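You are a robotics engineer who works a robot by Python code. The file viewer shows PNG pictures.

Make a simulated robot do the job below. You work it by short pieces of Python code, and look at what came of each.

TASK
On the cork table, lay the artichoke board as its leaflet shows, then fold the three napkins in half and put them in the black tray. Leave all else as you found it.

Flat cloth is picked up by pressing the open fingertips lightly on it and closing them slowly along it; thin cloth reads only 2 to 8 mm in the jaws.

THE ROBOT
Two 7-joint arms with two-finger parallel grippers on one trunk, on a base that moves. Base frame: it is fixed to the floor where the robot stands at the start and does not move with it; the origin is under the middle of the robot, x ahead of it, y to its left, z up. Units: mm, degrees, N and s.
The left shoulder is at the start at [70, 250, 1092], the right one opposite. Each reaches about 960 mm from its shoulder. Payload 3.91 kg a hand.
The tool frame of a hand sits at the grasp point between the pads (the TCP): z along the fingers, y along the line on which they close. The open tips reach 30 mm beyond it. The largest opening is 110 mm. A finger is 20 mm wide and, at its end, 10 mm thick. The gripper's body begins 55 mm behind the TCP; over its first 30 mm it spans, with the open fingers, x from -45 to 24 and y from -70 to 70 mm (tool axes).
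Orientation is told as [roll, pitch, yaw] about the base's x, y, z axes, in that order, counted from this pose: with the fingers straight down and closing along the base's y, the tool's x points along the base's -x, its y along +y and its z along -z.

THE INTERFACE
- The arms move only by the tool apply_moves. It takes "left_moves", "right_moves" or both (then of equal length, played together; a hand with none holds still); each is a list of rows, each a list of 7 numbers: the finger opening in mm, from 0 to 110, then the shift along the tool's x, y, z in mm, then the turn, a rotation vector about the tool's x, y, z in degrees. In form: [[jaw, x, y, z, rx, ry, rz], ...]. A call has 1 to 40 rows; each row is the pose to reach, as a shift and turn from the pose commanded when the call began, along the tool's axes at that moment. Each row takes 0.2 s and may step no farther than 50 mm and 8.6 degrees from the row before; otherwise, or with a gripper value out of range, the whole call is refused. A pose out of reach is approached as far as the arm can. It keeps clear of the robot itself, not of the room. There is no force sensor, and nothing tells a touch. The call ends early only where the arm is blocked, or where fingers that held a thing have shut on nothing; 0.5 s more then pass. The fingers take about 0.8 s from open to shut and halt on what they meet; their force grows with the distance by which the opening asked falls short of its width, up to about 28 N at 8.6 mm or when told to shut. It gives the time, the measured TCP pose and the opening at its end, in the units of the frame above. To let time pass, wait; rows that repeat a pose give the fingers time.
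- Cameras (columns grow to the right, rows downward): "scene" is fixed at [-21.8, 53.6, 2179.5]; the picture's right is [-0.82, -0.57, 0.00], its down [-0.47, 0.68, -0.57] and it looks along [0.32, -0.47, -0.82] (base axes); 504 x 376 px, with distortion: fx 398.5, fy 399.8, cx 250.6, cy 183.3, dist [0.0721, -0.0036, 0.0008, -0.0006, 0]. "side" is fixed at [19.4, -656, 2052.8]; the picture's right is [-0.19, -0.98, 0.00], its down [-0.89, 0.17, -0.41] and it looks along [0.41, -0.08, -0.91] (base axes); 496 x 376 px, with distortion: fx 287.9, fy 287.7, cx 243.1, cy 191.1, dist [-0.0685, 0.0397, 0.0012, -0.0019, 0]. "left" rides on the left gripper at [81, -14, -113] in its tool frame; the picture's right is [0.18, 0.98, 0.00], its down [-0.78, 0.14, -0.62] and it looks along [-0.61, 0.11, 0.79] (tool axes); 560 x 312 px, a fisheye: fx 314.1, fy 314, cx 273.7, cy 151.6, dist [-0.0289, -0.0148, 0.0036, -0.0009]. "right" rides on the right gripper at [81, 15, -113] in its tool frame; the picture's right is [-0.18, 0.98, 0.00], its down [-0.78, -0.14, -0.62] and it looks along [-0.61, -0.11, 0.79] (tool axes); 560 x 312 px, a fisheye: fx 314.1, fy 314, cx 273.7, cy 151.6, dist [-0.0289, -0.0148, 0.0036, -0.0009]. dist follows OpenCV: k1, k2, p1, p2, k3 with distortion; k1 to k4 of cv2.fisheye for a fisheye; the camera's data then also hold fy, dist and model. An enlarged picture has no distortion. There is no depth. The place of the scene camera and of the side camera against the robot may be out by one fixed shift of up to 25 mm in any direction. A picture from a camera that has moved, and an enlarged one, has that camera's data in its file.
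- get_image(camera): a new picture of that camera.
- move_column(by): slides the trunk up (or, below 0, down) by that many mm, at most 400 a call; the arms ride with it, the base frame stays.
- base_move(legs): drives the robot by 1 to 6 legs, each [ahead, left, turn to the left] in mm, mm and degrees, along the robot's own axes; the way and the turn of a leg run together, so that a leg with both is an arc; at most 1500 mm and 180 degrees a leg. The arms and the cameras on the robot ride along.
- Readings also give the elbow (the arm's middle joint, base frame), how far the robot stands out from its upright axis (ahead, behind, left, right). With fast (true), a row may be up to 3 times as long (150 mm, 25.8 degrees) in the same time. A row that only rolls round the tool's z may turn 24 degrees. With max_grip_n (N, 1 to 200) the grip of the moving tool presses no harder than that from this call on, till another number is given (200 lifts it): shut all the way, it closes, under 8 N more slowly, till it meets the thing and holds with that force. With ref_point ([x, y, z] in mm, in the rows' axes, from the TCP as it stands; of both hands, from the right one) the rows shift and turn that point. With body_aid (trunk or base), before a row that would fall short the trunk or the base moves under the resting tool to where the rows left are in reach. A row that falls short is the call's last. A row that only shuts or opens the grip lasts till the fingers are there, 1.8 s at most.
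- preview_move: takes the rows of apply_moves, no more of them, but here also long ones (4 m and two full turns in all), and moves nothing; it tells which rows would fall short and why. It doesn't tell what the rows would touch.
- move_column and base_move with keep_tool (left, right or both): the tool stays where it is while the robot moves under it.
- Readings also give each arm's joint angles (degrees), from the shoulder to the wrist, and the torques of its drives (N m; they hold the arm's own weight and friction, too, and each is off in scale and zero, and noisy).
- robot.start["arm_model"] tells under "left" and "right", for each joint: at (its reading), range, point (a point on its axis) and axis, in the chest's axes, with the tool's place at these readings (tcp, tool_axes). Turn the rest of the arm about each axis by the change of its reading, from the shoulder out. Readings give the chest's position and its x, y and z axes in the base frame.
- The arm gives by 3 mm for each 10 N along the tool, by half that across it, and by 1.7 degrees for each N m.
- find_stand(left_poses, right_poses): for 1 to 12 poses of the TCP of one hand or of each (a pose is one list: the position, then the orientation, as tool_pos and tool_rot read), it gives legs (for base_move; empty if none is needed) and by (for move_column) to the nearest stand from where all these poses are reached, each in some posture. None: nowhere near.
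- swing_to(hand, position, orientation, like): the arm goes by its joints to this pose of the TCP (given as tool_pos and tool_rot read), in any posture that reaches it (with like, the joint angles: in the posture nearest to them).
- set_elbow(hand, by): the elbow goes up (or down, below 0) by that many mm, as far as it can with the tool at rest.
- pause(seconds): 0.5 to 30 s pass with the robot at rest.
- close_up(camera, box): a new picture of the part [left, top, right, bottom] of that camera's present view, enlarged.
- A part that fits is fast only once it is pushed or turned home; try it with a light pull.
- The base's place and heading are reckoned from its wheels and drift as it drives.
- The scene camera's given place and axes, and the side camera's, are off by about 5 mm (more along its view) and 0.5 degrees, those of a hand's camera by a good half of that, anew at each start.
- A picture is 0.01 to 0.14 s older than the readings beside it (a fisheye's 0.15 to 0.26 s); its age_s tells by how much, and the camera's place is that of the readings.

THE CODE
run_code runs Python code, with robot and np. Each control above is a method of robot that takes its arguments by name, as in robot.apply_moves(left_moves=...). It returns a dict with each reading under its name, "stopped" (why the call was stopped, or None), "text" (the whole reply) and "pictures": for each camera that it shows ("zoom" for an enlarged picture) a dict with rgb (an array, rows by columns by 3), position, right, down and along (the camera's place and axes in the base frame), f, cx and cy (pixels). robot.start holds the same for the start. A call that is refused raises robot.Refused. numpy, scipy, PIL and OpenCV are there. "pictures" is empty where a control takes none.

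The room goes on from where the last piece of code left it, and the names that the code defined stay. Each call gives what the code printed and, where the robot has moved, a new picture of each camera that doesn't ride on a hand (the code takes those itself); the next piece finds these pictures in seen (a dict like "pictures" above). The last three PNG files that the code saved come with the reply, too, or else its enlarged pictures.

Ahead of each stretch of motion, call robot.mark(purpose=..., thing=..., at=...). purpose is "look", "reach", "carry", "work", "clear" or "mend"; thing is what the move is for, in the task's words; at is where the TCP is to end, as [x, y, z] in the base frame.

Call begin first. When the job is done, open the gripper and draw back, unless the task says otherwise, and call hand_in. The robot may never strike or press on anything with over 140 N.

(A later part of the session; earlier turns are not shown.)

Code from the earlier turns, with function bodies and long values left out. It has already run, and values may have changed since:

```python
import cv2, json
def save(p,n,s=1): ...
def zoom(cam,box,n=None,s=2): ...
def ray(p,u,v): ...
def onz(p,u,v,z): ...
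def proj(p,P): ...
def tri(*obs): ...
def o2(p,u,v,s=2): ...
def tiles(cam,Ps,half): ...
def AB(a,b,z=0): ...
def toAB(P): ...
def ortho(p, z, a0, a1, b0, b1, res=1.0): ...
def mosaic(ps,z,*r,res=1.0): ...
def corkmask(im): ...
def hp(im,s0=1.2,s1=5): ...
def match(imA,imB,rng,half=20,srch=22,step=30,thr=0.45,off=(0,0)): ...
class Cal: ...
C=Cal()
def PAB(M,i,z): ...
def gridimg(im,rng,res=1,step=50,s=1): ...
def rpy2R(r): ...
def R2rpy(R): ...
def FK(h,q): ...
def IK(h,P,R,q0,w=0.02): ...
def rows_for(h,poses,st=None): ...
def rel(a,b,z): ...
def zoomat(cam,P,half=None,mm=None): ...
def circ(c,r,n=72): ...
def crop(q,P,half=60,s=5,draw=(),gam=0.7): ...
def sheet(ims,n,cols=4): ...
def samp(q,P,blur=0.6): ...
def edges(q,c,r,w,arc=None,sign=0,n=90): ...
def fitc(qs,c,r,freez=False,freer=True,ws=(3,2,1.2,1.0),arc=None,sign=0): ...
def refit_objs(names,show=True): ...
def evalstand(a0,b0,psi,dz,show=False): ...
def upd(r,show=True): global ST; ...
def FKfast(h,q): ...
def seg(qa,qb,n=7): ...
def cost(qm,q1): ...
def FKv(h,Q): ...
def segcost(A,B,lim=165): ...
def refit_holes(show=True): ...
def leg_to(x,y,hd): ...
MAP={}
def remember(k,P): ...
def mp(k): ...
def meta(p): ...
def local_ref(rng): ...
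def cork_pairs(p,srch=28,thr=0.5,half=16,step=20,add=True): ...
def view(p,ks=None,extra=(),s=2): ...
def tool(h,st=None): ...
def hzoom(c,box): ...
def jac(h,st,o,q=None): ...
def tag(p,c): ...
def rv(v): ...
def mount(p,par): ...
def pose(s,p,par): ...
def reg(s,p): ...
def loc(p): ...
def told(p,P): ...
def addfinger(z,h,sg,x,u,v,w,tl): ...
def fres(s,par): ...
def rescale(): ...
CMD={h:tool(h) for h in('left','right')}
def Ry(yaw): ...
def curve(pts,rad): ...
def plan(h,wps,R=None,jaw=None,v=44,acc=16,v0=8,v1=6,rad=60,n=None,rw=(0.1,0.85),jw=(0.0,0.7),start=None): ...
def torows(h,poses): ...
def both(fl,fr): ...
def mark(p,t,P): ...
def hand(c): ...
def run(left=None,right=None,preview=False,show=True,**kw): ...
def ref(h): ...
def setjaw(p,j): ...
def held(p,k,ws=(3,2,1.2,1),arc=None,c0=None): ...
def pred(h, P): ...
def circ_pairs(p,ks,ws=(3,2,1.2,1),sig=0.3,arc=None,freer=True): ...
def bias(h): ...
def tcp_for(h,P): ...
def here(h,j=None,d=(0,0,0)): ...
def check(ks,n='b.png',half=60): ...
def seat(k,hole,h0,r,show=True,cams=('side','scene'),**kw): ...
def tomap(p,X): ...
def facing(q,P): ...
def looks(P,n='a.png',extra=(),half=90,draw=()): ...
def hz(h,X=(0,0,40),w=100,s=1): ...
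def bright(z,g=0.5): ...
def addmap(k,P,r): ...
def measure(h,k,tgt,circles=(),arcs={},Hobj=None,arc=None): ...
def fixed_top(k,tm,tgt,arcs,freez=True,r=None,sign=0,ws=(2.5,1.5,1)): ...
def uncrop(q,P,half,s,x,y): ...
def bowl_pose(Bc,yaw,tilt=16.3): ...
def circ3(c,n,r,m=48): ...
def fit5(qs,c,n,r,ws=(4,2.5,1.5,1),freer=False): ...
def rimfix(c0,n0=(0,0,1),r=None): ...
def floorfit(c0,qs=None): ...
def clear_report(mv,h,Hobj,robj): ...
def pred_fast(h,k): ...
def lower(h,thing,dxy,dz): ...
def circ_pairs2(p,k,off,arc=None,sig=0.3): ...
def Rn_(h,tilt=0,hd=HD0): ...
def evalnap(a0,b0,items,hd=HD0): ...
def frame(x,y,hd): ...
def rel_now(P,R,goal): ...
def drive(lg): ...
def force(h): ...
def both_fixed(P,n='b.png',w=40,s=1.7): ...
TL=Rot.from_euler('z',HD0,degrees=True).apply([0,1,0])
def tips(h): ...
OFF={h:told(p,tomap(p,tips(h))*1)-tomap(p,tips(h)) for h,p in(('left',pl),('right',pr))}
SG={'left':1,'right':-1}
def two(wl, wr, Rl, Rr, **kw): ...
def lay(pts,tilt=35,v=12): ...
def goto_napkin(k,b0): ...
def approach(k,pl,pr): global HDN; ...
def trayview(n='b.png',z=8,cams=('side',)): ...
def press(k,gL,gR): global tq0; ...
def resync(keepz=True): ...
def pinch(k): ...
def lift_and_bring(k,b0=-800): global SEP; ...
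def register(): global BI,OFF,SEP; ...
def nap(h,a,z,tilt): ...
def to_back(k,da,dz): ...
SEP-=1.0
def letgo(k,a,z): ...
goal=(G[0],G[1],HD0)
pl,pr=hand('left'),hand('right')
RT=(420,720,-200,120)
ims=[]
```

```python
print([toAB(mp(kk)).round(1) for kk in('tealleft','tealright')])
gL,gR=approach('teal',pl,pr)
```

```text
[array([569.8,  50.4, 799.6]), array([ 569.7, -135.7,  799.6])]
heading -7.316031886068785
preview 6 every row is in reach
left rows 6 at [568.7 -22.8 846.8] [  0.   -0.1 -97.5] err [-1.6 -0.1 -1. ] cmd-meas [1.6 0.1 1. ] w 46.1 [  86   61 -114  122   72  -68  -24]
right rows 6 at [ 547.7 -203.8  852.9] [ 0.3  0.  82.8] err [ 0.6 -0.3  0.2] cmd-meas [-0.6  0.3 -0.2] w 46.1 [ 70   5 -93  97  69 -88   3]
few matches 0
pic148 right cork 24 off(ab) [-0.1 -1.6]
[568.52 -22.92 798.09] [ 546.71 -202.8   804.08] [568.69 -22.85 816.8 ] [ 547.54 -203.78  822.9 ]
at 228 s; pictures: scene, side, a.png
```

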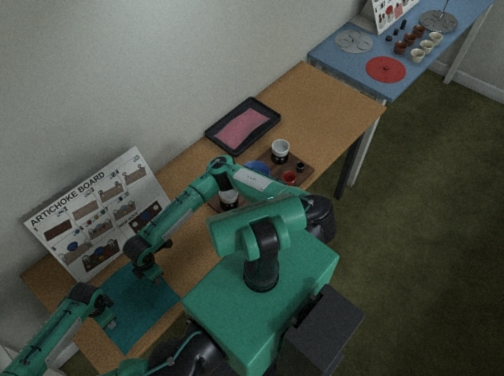

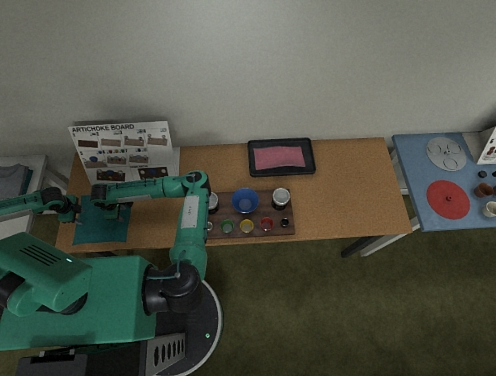

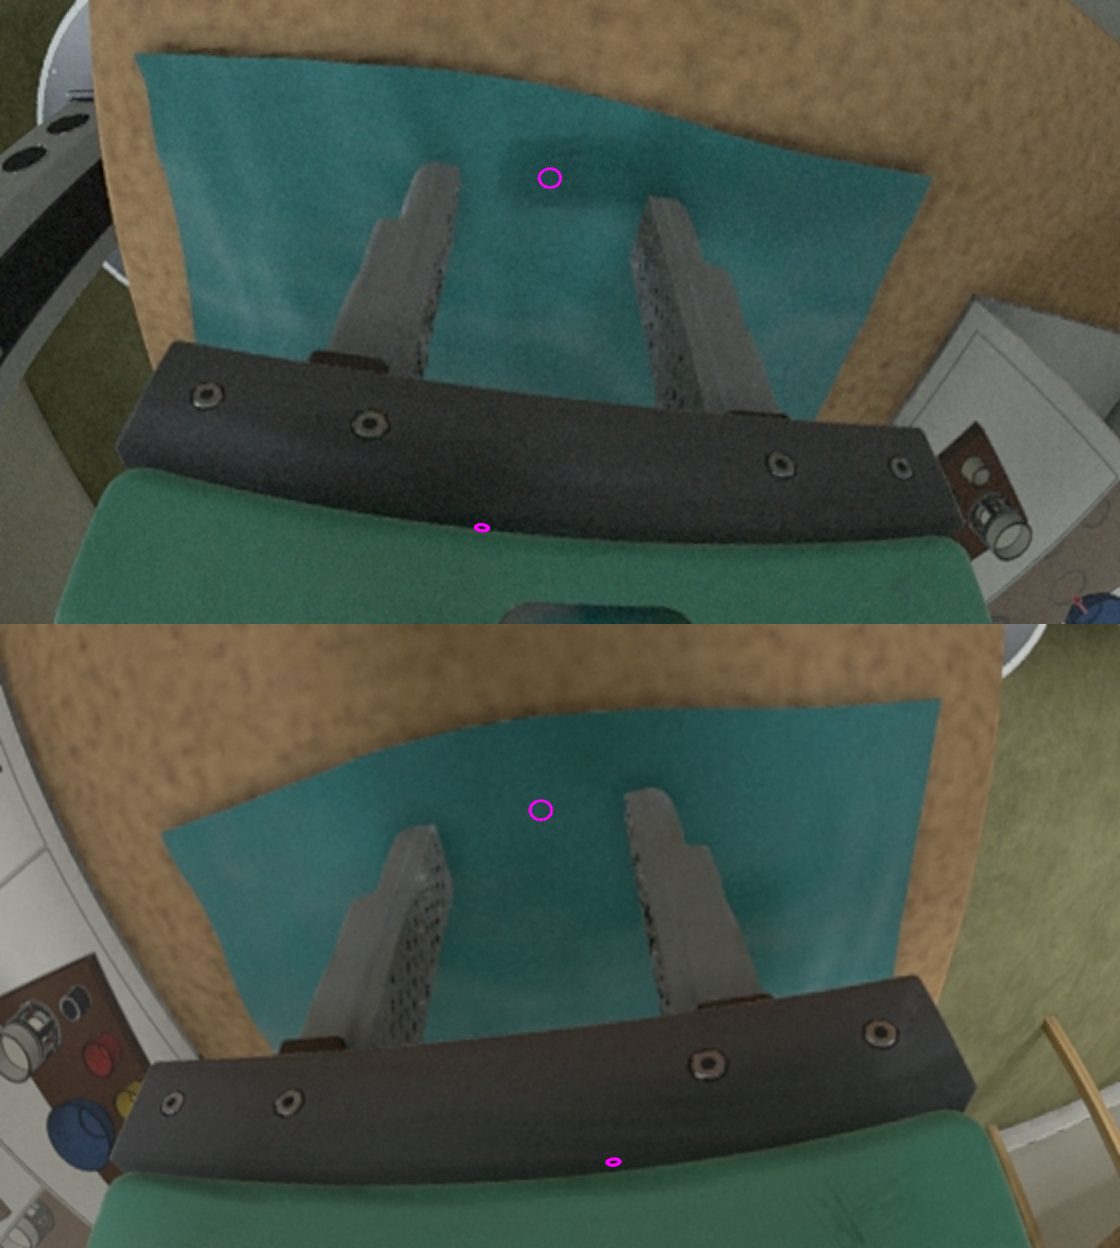

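```python
press('teal',gL,gR)
```

```text
left rows 3 at [568.9 -23.2 829.4] [  0.    0.  -97.5] err [-1.  -0.4  1.8] cmd-meas [ 1.   0.4 -1.8] w 46.1 [  83   60 -114  121   70  -67  -24]
right rows 3 at [ 546.2 -203.   834.3] [ 0.2  0.  82.8] err [-0.1 -0.4  1.6] cmd-meas [ 0.1  0.4 -1.6] w 46.1 [ 68   5 -94  96  68 -87   3]
left (array([ 0.8, -3.1, -9.1]), array([-2.8, -1.5, -2. , -0.5,  0. ,  0.3,  0. ])) tips-target [ 0.4 -0.3  1.3]
right (array([ 0.6,  2.2, -6.3]), array([-2.4, -0.1, -1.6, -0.8, -0.1,  0.3, -0.1])) tips-target [-0.6 -0.2  0.2]
at 229 s; pictures: scene, side
```

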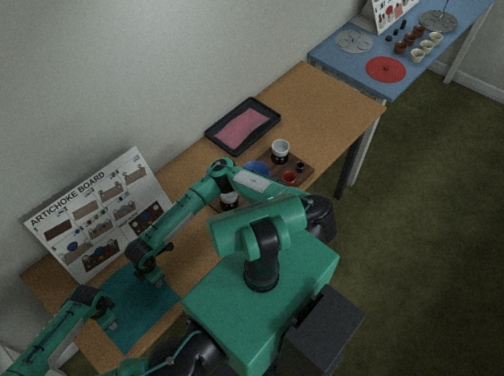

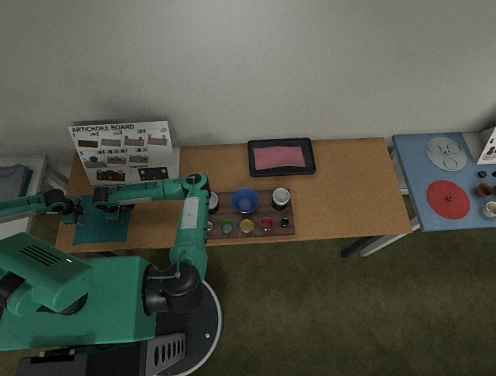

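```python
resync(); pinch('teal')
```

```text
left rows 8 at [568.5 -23.4 829.3] [  0.    0.  -97.3] err [-1.8 -0.7  1.7] cmd-meas [ 1.8  0.7 -1.7] w 1.9 [  83   60 -114  121   70  -67  -24]
right rows 8 at [ 546.1 -202.6  834.2] [ 0.1 -0.4 82.8] err [ 0.3 -0.3  1.9] cmd-meas [-0.3  0.3 -1.9] w 1.9 [ 68   5 -94  96  67 -86   3]
at 233 s; pictures: scene, side, a.png
```

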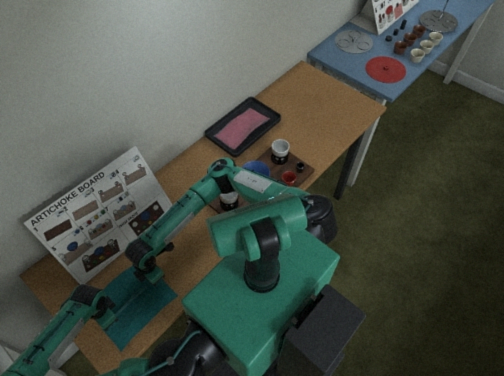

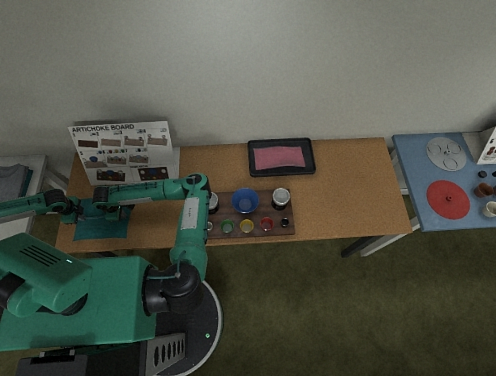

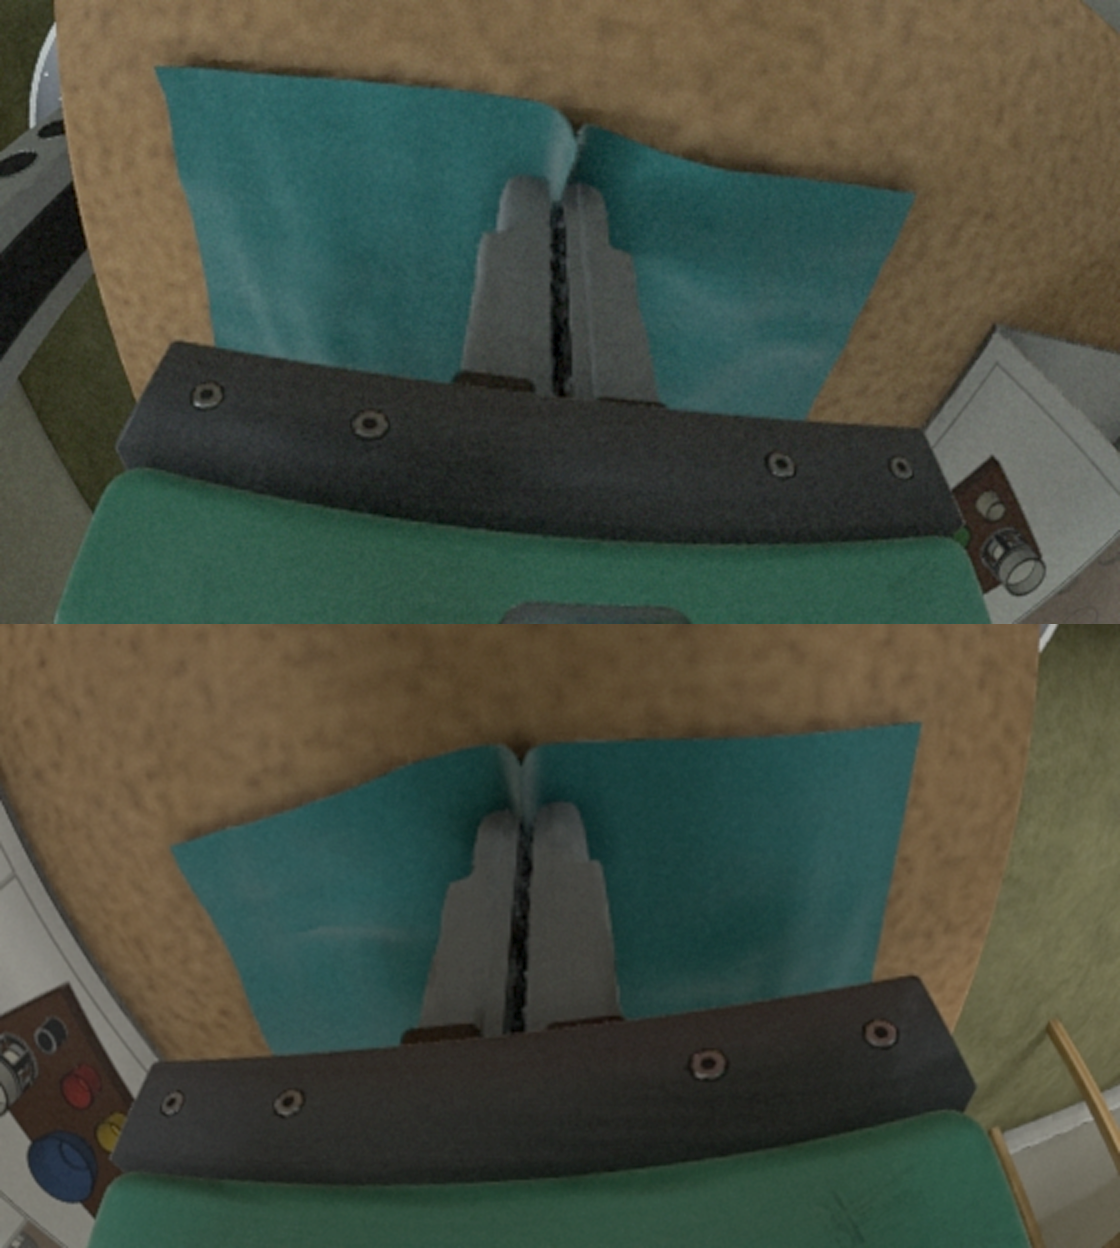

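```python
def ray_(p,uv,dist,fy):
    K=np.array([[p['f'],0,p['cx']],[0,fy,p['cy']],[0,0,1.]])
    x,y=cv2.undistortPoints(np.array([[uv]],float),K,np.array(dist))[0,0]
    d=x*np.array(p['right'])+y*np.array(p['down'])+np.array(p['along']);return np.array(p['position'],float),d/np.linalg.norm(d)
def tri_(u1,u2):
    o1,d1=ray_(seen['side'],u1,[-0.0685,0.0397,0.0012,-0.0019,0],287.7);o2,d2=ray_(seen['scene'],u2,[0.0721,-0.0036,0.0008,-0.0006,0],399.8)
    t=np.linalg.lstsq(np.c_[d1,-d2],o2-o1,rcond=None)[0];return (o1+t[0]*d1+o2+t[1]*d2)/2
for u1,u2 in(((68,126),(23,224)),((168,121),(134,146)),((175,178),(174,208)),((91,185),(81,286))):
    print((toAB(tri_(u1,u2))-[0,0,C.zt]).round())
print([ (kk,toAB(mp(kk)).round()) for kk in('pinkleft','pinkright','greyleft','greyright')])
```

```text
[916.  59. 258.]
[ 919. -373.  249.]
[ 750. -362.   21.]
[761.  61.  -7.]
[('pinkleft', array([ 567., -228.,  800.])), ('pinkright', array([ 557., -416.,  800.])), ('greyleft', array([ 560., -987.,  800.])), ('greyright', array([  558., -1174.,   800.]))]
at 233 s; pictures: none, as the robot has not moved
```

```python
lift_and_bring('teal')
```

```text
left rows 10 at [567.9 -23.1 976.6] [ -0.1   0.1 -97.3] err [-2.4 -0.4 -1. ] cmd-meas [2.4 0.4 1. ] w 1.9 [  98   65 -106  128   87  -81  -26]
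right rows 10 at [ 545.4 -203.2  982.6] [ 0.  -0.2 82.9] err [-0.4 -0.9  0.3] cmd-meas [ 0.4  0.9 -0.3] w 1.9 [ 79   5 -84 103  80 -97   6]
sep 180.5337434197841
[[566.0, -131.0, 160.0], [566.0, -131.0, 172.0], [566.0, -131.0, 190.0], [567.0, -132.0, 212.0], [570.0, -141.0, 237.0], [581.0, -166.0, 251.0], [594.0, -195.0, 252.0], [607.0, -224.0, 252.0], [620.0, -253.0, 252.0], [633.0, -282.0, 252.0], [646.0, -311.0, 252.0], [658.0, -339.0, 252.0], [668.0, -362.0, 252.0], [677.0, -381.0, 252.0], [683.0, -395.0, 252.0], [687.0, -404.0, 252.0], [689.0, -409.0, 252.0]]
preview 17 every row is in reach
left rows 17 at [ 654.4 -314.3 1076.8] [  0.3   0.1 -97.6] err [-1.3  0.1 -0.4] cmd-meas [ 1.3 -0.1  0.4] w 1.9 [103  19 -97  96 101 -86 -15]
right rows 17 at [ 631.4 -493.2 1083. ] [-0.2 -0.1 82.4] err [-0.4  0.2  1.1] cmd-meas [ 0.4 -0.2 -1.1] w 1.9 [  90   40  -79  105   92 -100  -24]
t 242.8 stopped None {}
  left [ 585.9 -867.4 1077. ] [  0.3   0.3 -97.7] 1.9 [103  19 -97  96 101 -86 -15] elb [ 513. -499. 1286.]
  right [  563.1 -1046.   1083.3] [ 0.1  0.  82.2] 1.9 [  90   40  -79  105   92 -100  -24] elb [  348. -1339.  1205.]
[24.8, -804.2, -7.7] [ 127. -795.    0.]
at 243 s; pictures: scene, side, a.png
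```

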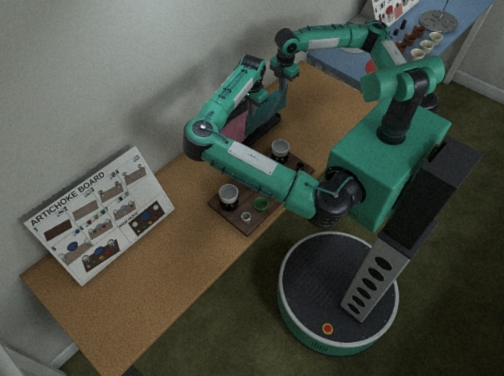

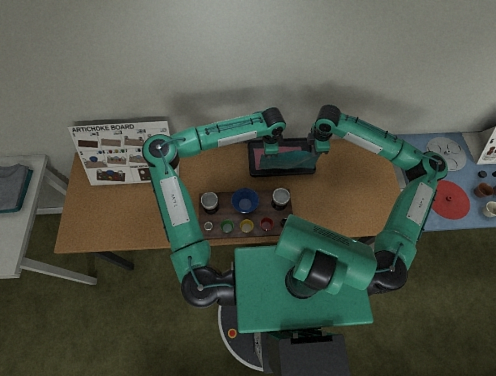

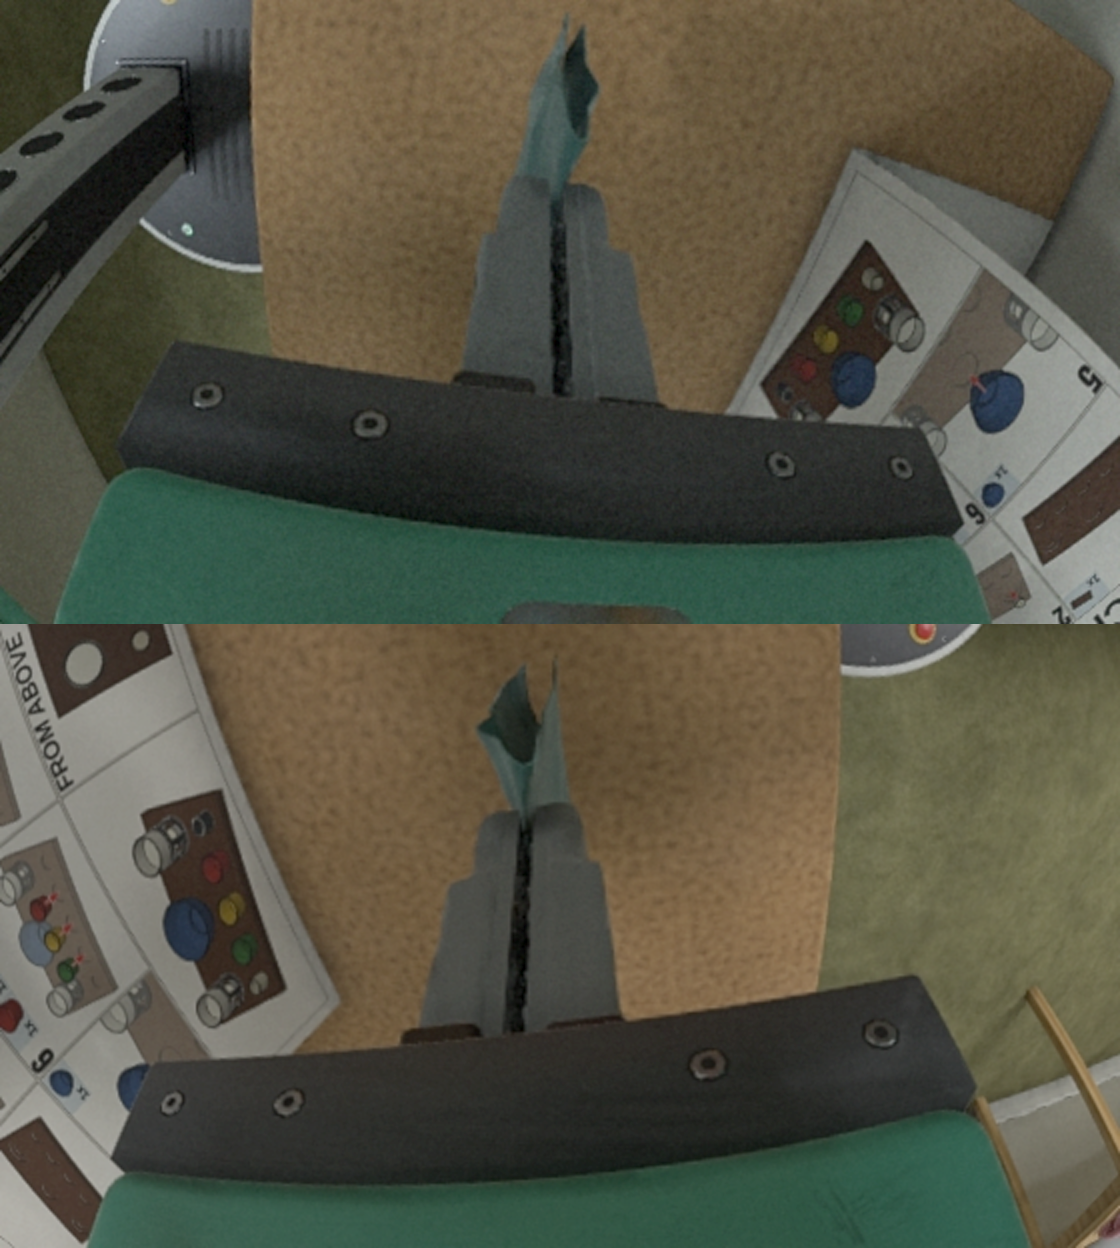

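```python
pl,pr=register()
sheet([view(pl,[]),view(pr,[])],'a.png',1)
zoom('scene',[200,60,320,150],'b.png',2)
```

```text
pic153 left cork 32 off(ab) [-1.7  0.2]
pic154 right cork 46 off(ab) [-3.3  0.8]
242.8 [-4.9   3.02 -0.01] 799.5691302400011
{'left': array([690.4,  94.1, 250.4]), 'right': array([687.7, -89.9, 250.8])} {'left': array([-2.61, -0.37, -2.95]), 'right': array([0.4 , 3.09, 2.93])}
SEP 184.03646261049767
at 244 s; pictures: a.png, b.png
```

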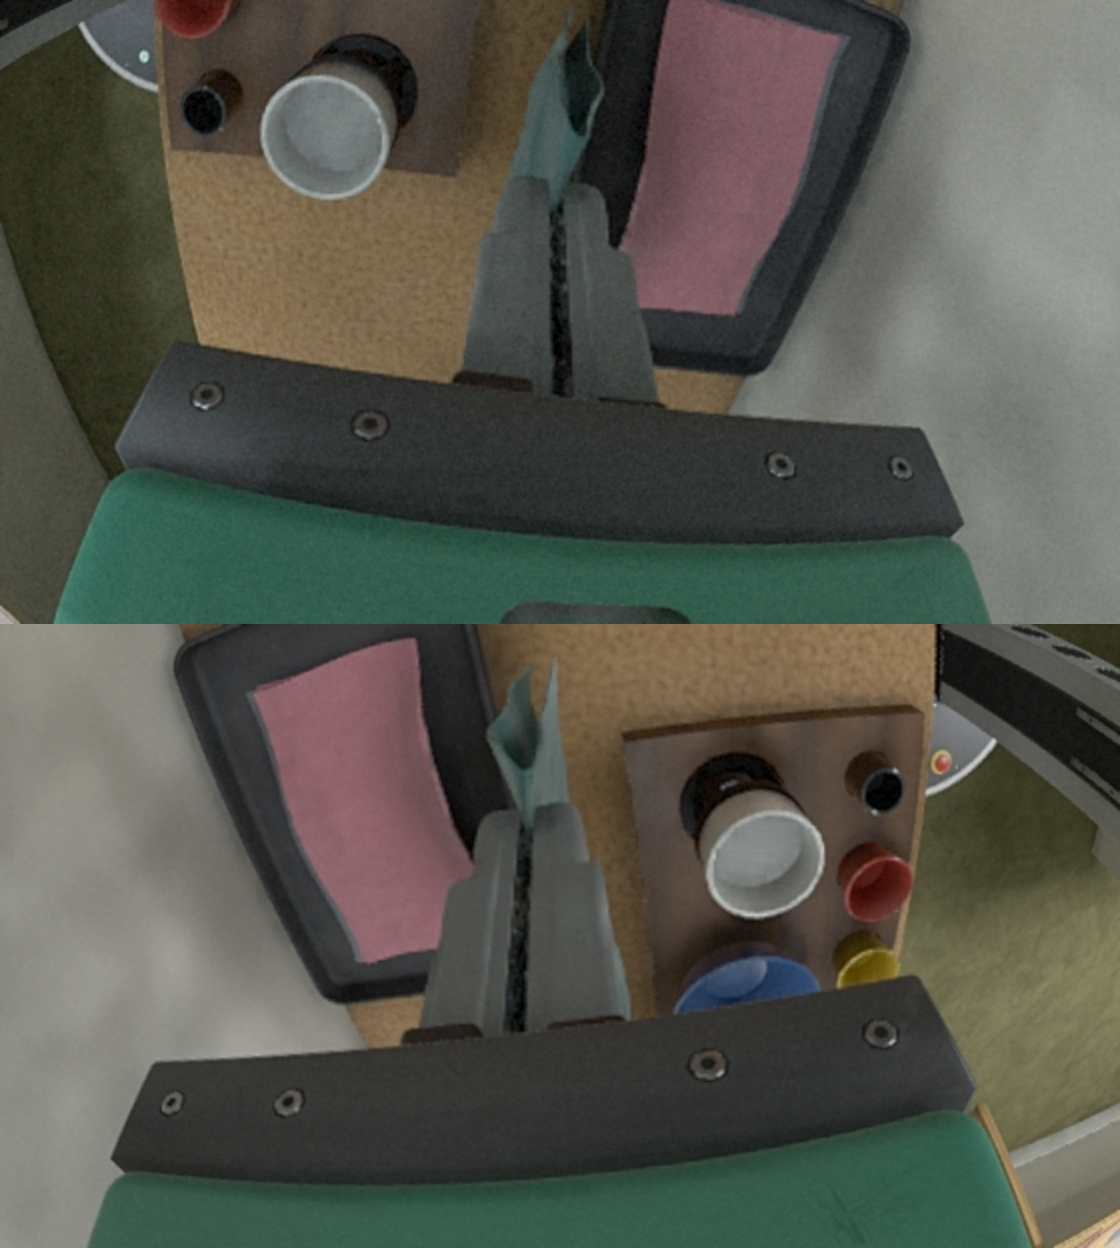

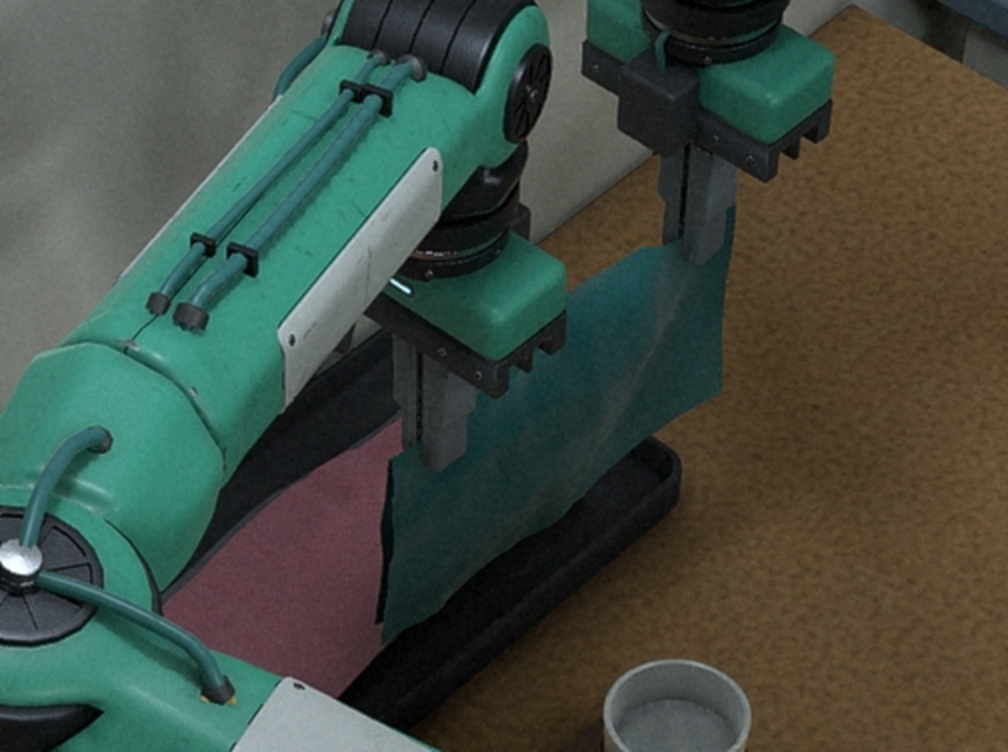

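```python
SEP-=1.0
to_back('teal',-16,12)
pl,pr=hand('left'),hand('right')
sheet([view(pl,[]),view(pr,[])],'a.png',1)
trayview(cams=('side','scene'))
print({h:(toAB(tips(h)-OFF[h]-mp('trayC'))+[823,0,0]).round(1) for h in OFF})
```

```text
preview 14 every row is in reach
left rows 14 at [ 757.8 -887.8  951.2] [ 35.   -0.2 -97.8] err [-2.   0.1  0. ] cmd-meas [ 2.  -0.1 -0. ] w 1.9 [  93   14 -109   81   59  -61   -9]
right rows 14 at [  737.1 -1064.7   957.9] [-35.1   0.   82.1] err [0.  1.  0.8] cmd-meas [-0.  -1.  -0.8] w 1.9 [ 78  35 -86  91  49 -69 -27]
{'left': array([880.5,  95.4, 130. ]), 'right': array([880. , -86.5, 130.9])}
at 248 s; pictures: scene, side, a.png, b.png
```

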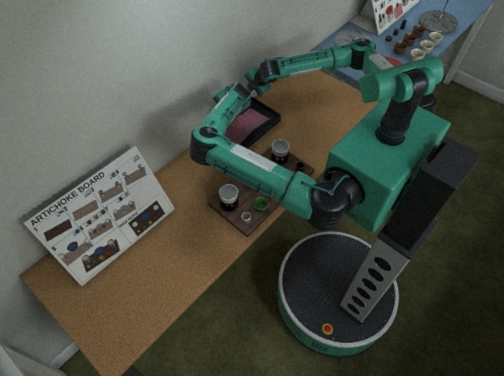

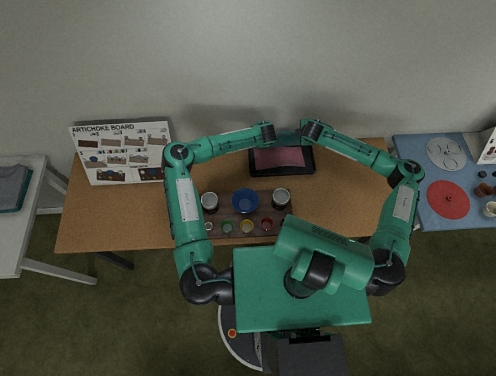

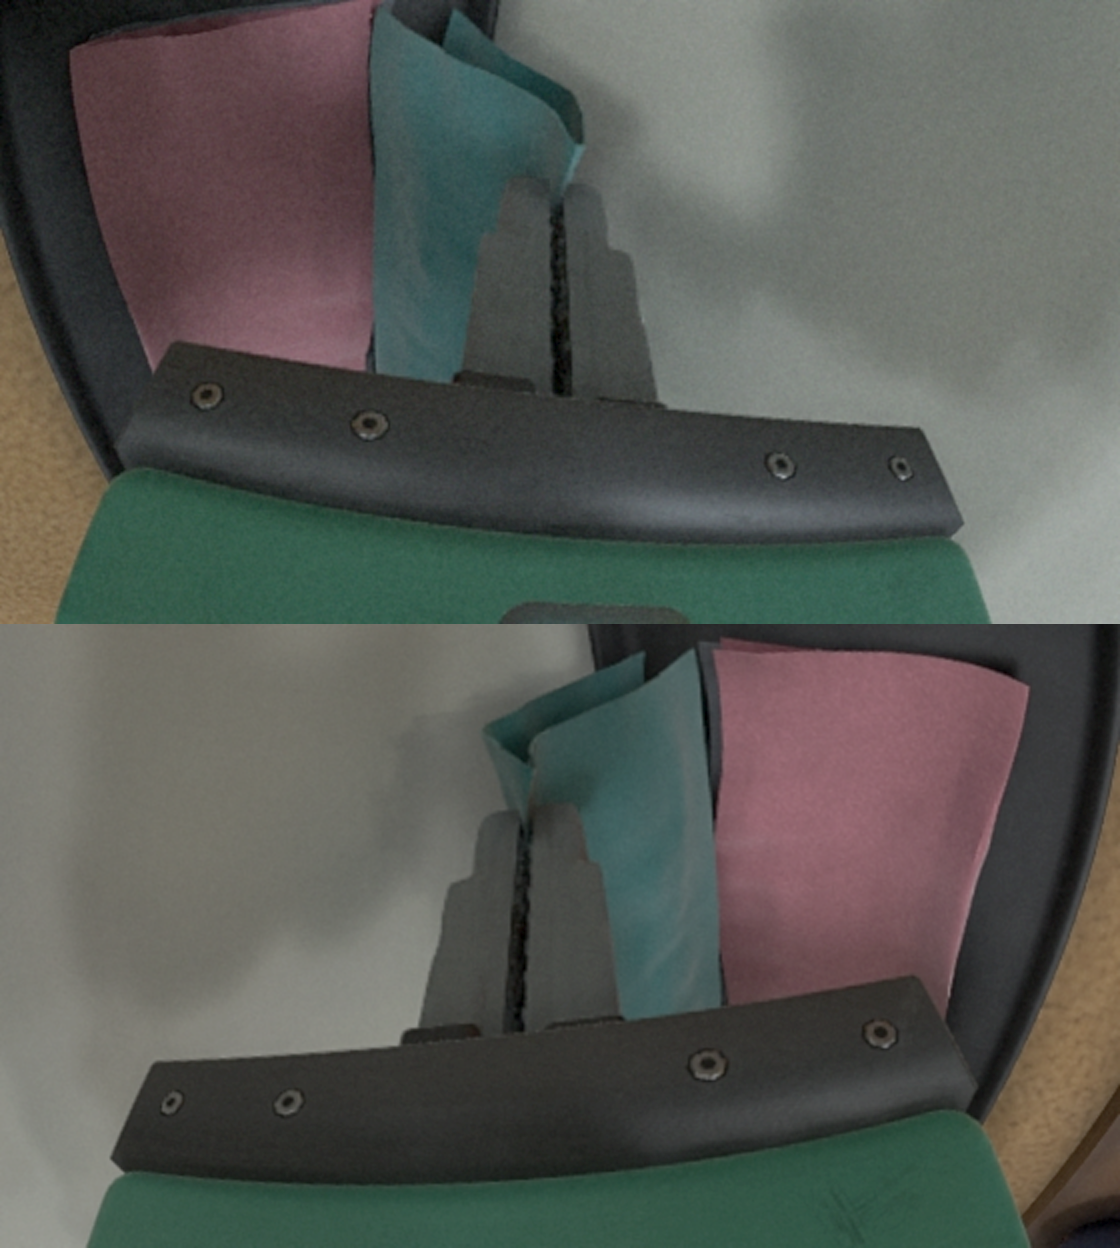

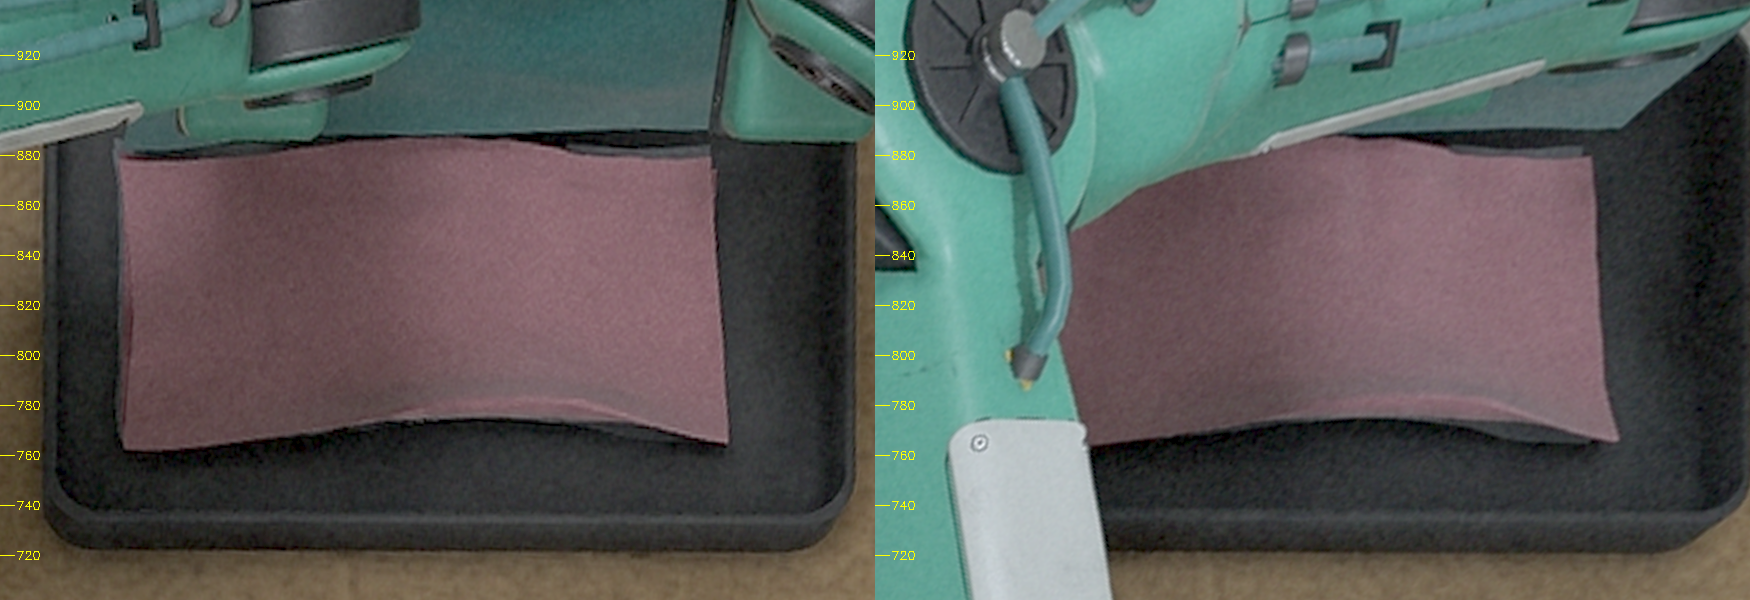

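```python
keys=[k for k in getattr(C,'pts',{})] if hasattr(C,'pts') else None
mv=lay([(871,122),(852,107),(809,68),(779,39),(769,31)])
print(run(**mv,preview=True))
for h in CMD:
    for a,z in((769,31),(747,53),(725,140)):
        P,R=nap(h,a,z,35)
        cs=[toAB(P+R@np.array([x,y,zz]))-[0,0,C.zt] for x in(-45,24) for y in(-70,70) for zz in(-55,-85,-110)]
        cs=np.array(cs);lo=cs[np.argsort(cs[:,0])[:4]]
        print(h,a,z,lo.round().tolist())
```

```text
preview 15 every row is in reach
True
left 769 31 [[634.0, -828.0, 103.0], [634.0, -759.0, 103.0], [648.0, -828.0, 82.0], [649.0, -759.0, 82.0]]
left 747 53 [[612.0, -827.0, 125.0], [612.0, -758.0, 125.0], [626.0, -828.0, 104.0], [627.0, -759.0, 104.0]]
left 725 140 [[590.0, -827.0, 212.0], [590.0, -758.0, 212.0], [604.0, -827.0, 191.0], [605.0, -758.0, 191.0]]
right 769 31 [[634.0, -986.0, 108.0], [634.0, -917.0, 108.0], [648.0, -986.0, 88.0], [649.0, -917.0, 88.0]]
right 747 53 [[612.0, -986.0, 130.0], [612.0, -917.0, 130.0], [626.0, -986.0, 110.0], [627.0, -917.0, 110.0]]
right 725 140 [[590.0, -986.0, 217.0], [590.0, -917.0, 217.0], [604.0, -986.0, 197.0], [605.0, -917.0, 197.0]]
at 248 s; pictures: scene, side
```

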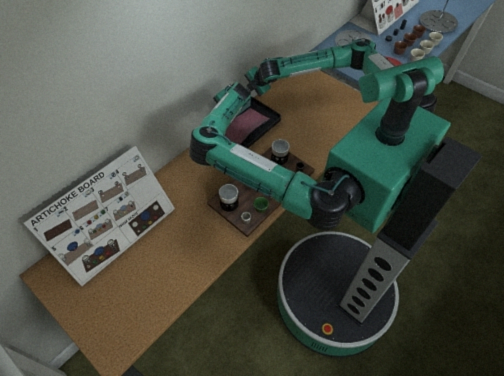

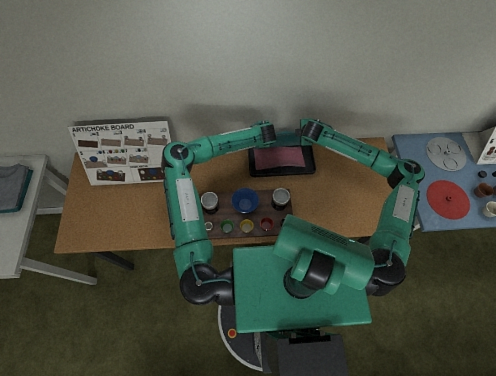

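```python
print({k:(toAB(mp(k))-[0,0,C.zt]).round().tolist() for k in MAP})
RT=(440,760,-1000,-460)
im=ortho(C.fix(zoomat('side',AB(570,-740,C.zt+98),70)),C.zt+98,*RT,res=0.5)[0];im=np.ascontiguousarray(im)
for a in range(440,761,20):
    i=int((RT[1]-a)/0.5);cv2.line(im,(0,i),(14,i),(255,255,0),1);cv2.putText(im,str(a),(16,i+4),0,0.4,(255,255,0))
for b in range(-1000,-459,40):
    j=int((RT[3]-b)/0.5);cv2.line(im,(j,0),(j,14),(255,255,0),1);cv2.putText(im,str(b),(j-10,26),0,0.4,(255,255,0))
sheet([im],'a.png',1)
```

```text
{'tea1': [714.0, -651.0, 16.0], 'tea2': [476.0, -1238.0, 16.0], 'standA': [819.0, -1158.0, 54.0], 'standB': [560.0, -1343.0, 54.0], 'dish1': [653.0, -1242.0, 37.0], 'dish2': [560.0, -1252.0, 37.0], 'bowl': [771.0, -1330.0, 56.0], 'green': [871.0, -1300.0, 36.0], 'red': [655.0, -1369.0, 36.0], 'yellow': [725.0, -472.0, 36.0], 'black': [729.0, -1206.0, 36.0], 'cream': [723.0, -1087.0, 36.0], 'L': [586.0, -534.0, 20.0], 'M': [587.0, -689.0, 19.0], 'R': [584.0, -844.0, 19.0], 'f1': [484.0, -523.0, 19.0], 'f2': [480.0, -603.0, 19.0], 'f3': [475.0, -688.0, 19.0], 'f4': [479.0, -773.0, 19.0], 'f5': [482.0, -853.0, 20.0], 'SL': [586.0, -535.0, 68.0], 'SR': [584.0, -844.0, 68.0], 'greyleft': [560.0, -989.0, -0.0], 'greyright': [558.0, -1176.0, -0.0], 'pinkleft': [567.0, -229.0, 0.0], 'pinkright': [557.0, -417.0, 0.0], 'tealleft': [569.0, 50.0, 0.0], 'tealright': [569.0, -136.0, 0.0], 'trayC': [827.0, -879.0, -0.0]}
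at 248 s; pictures: a.png
```

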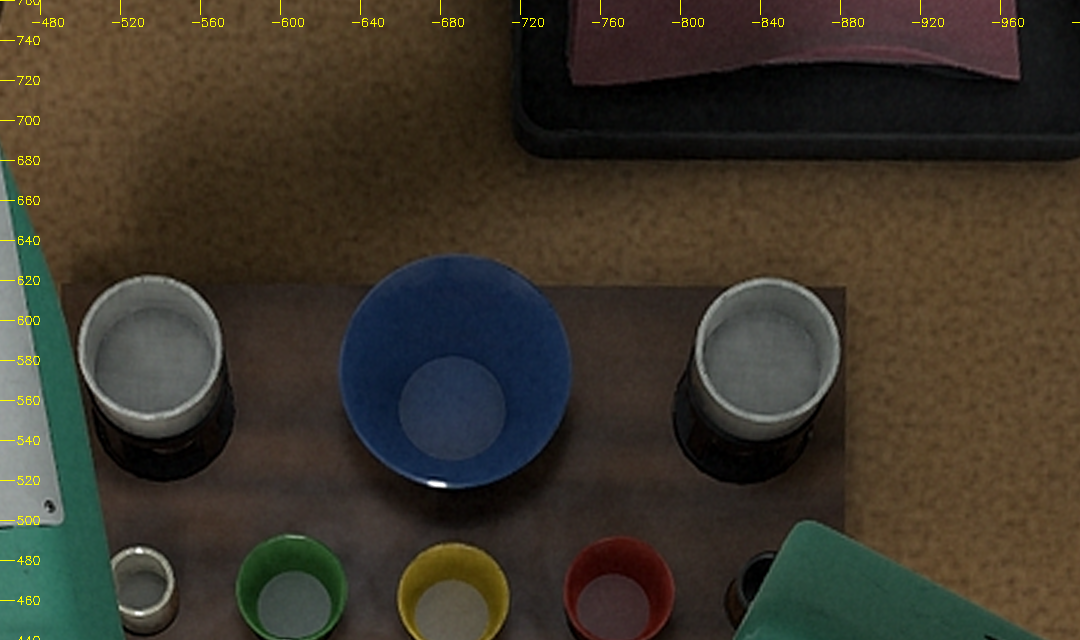

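```python
mark('carry','teal napkin',nap('right',771,31,35)[0])
mv=lay([(871,122),(852,107),(809,68),(780,39),(771,31)])
assert run(**mv,preview=True);run(**mv)
pl,pr=hand('left'),hand('right')
sheet([view(pl,[]),view(pr,[])],'a.png',1)
trayview(cams=('side','scene'))
print({h:(toAB(tips(h)-OFF[h]-mp('trayC'))+[823,0,0]).round(1) for h in OFF})
```

```text
preview 15 every row is in reach
left rows 15 at [ 649.1 -873.2  851.8] [ 34.9  -0.4 -97.9] err [-1.7  0.  -0.4] cmd-meas [ 1.7 -0.   0.4] w 1.9 [  86   16 -115   97   44  -65   10]
right rows 15 at [  627.9 -1050.1   858.8] [-35.1  -0.1  82. ] err [-0.2  0.9  0.7] cmd-meas [ 0.2 -0.9 -0.7] w 1.9 [ 68  41 -92 106  34 -69 -12]
{'left': array([770.8,  95.9,  30.6]), 'right': array([769.8, -85.9,  31.8])}
at 251 s; pictures: scene, side, a.png, b.png
```

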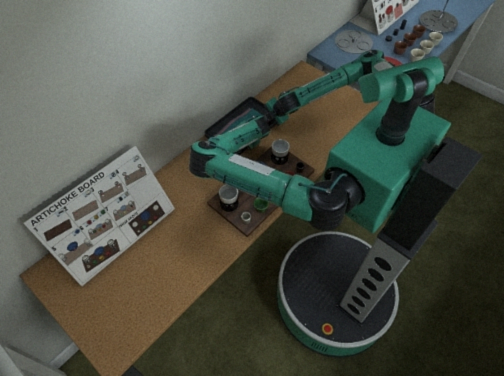

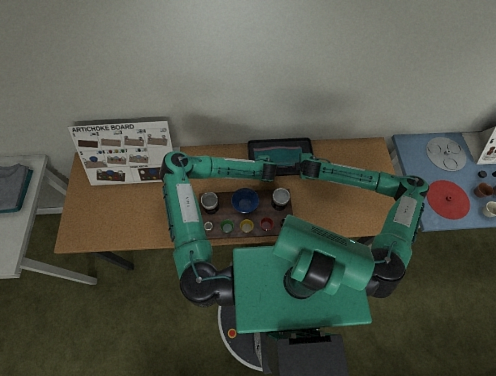

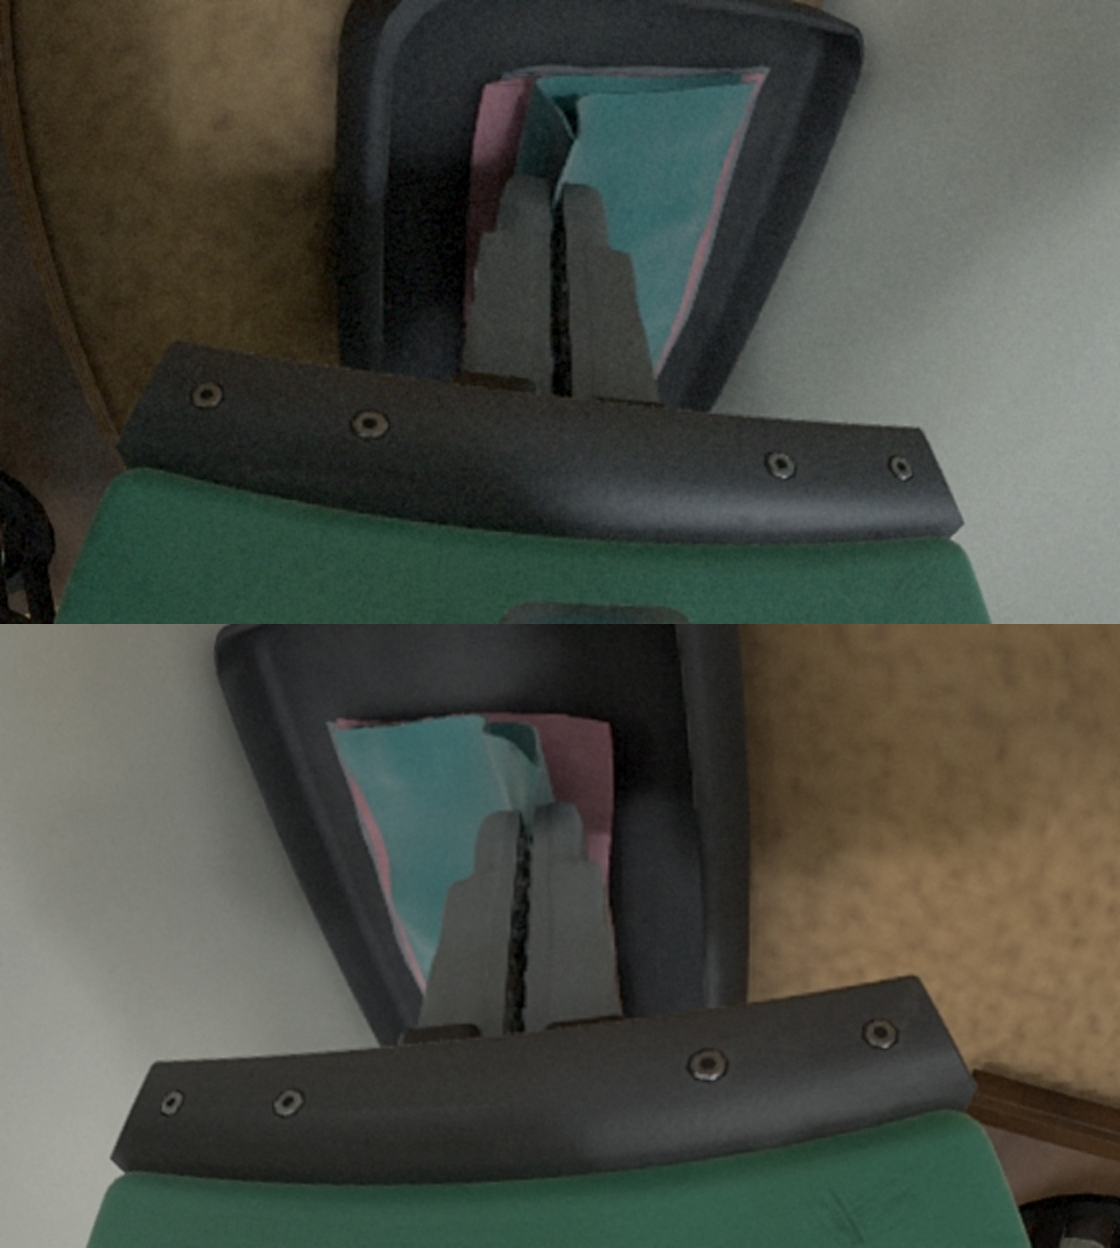

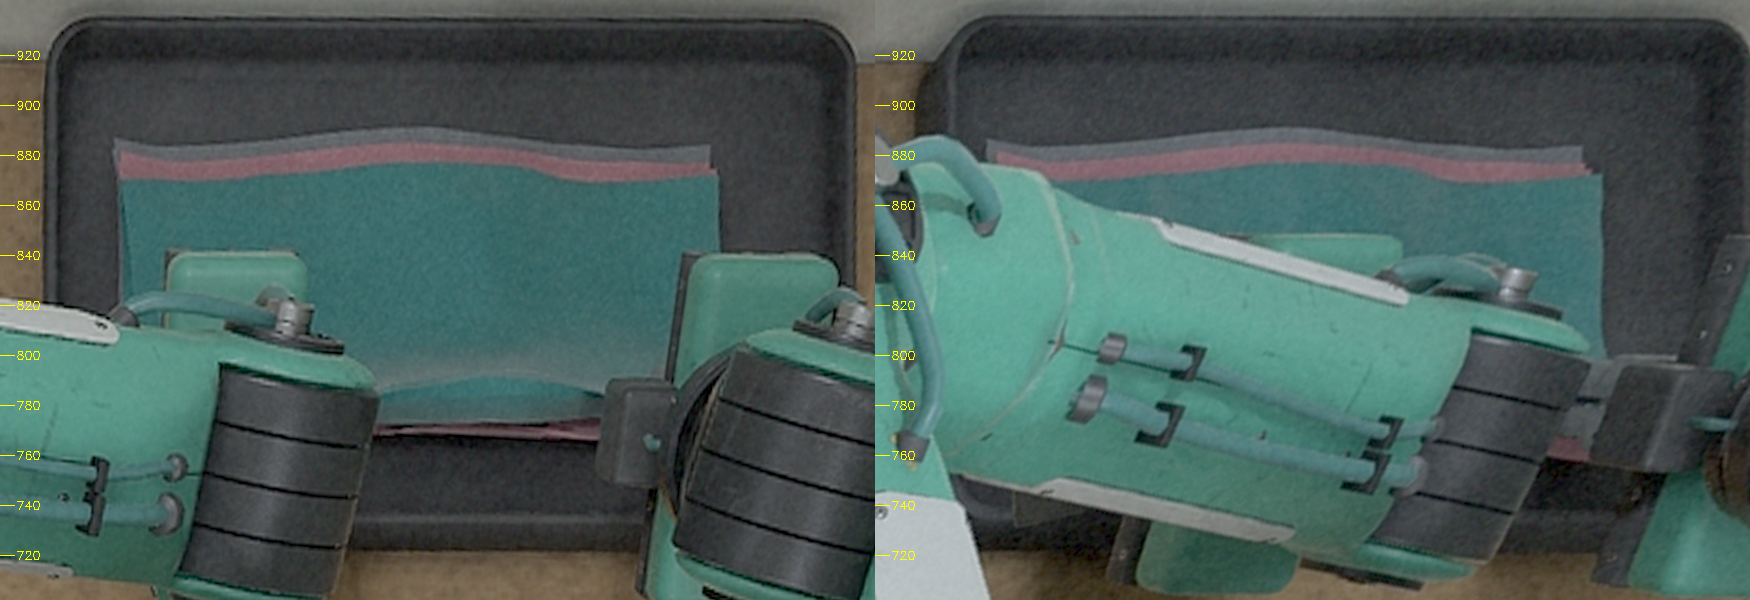

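```python
W={h:[nap(h,771-19,31+27,35)[0],nap(h,728,135,35)[0],nap(h,665,235,35)[0]+SG[h]*70*TL] for h in CMD}
mv=two(W['left'],W['right'],Rn_('left',35),Rn_('right',35),v=34,acc=5,v0=4,v1=6,rad=25)
for h in CMD: print([(p[0],(toAB(p[1]+30*p[2][:,2])-[0,0,C.zt]).round().tolist()) for p in mv[h]])
```

```text
[(0.0, [770.0, -778.0, 33.0]), (0.0, [764.0, -772.0, 42.0]), (0.0, [756.0, -766.0, 56.0]), (0.0, [749.0, -760.0, 76.0]), (0.0, [741.0, -754.0, 100.0]), (0.0, [731.0, -748.0, 128.0]), (0.0, [716.0, -742.0, 156.0]), (0.0, [701.0, -736.0, 180.0]), (0.0, [689.0, -730.0, 199.0]), (0.0, [680.0, -725.0, 214.0]), (0.0, [673.0, -719.0, 225.0]), (0.0, [668.0, -713.0, 232.0])]
[(0.0, [770.0, -969.0, 39.0]), (0.0, [764.0, -974.0, 48.0]), (0.0, [756.0, -980.0, 62.0]), (0.0, [748.0, -986.0, 81.0]), (0.0, [741.0, -992.0, 106.0]), (0.0, [730.0, -997.0, 134.0]), (0.0, [715.0, -1003.0, 162.0]), (0.0, [700.0, -1009.0, 186.0]), (0.0, [688.0, -1015.0, 205.0]), (0.0, [679.0, -1020.0, 220.0]), (0.0, [672.0, -1026.0, 231.0]), (0.0, [667.0, -1032.0, 238.0])]
at 251 s; pictures: none, as the robot has not moved
```

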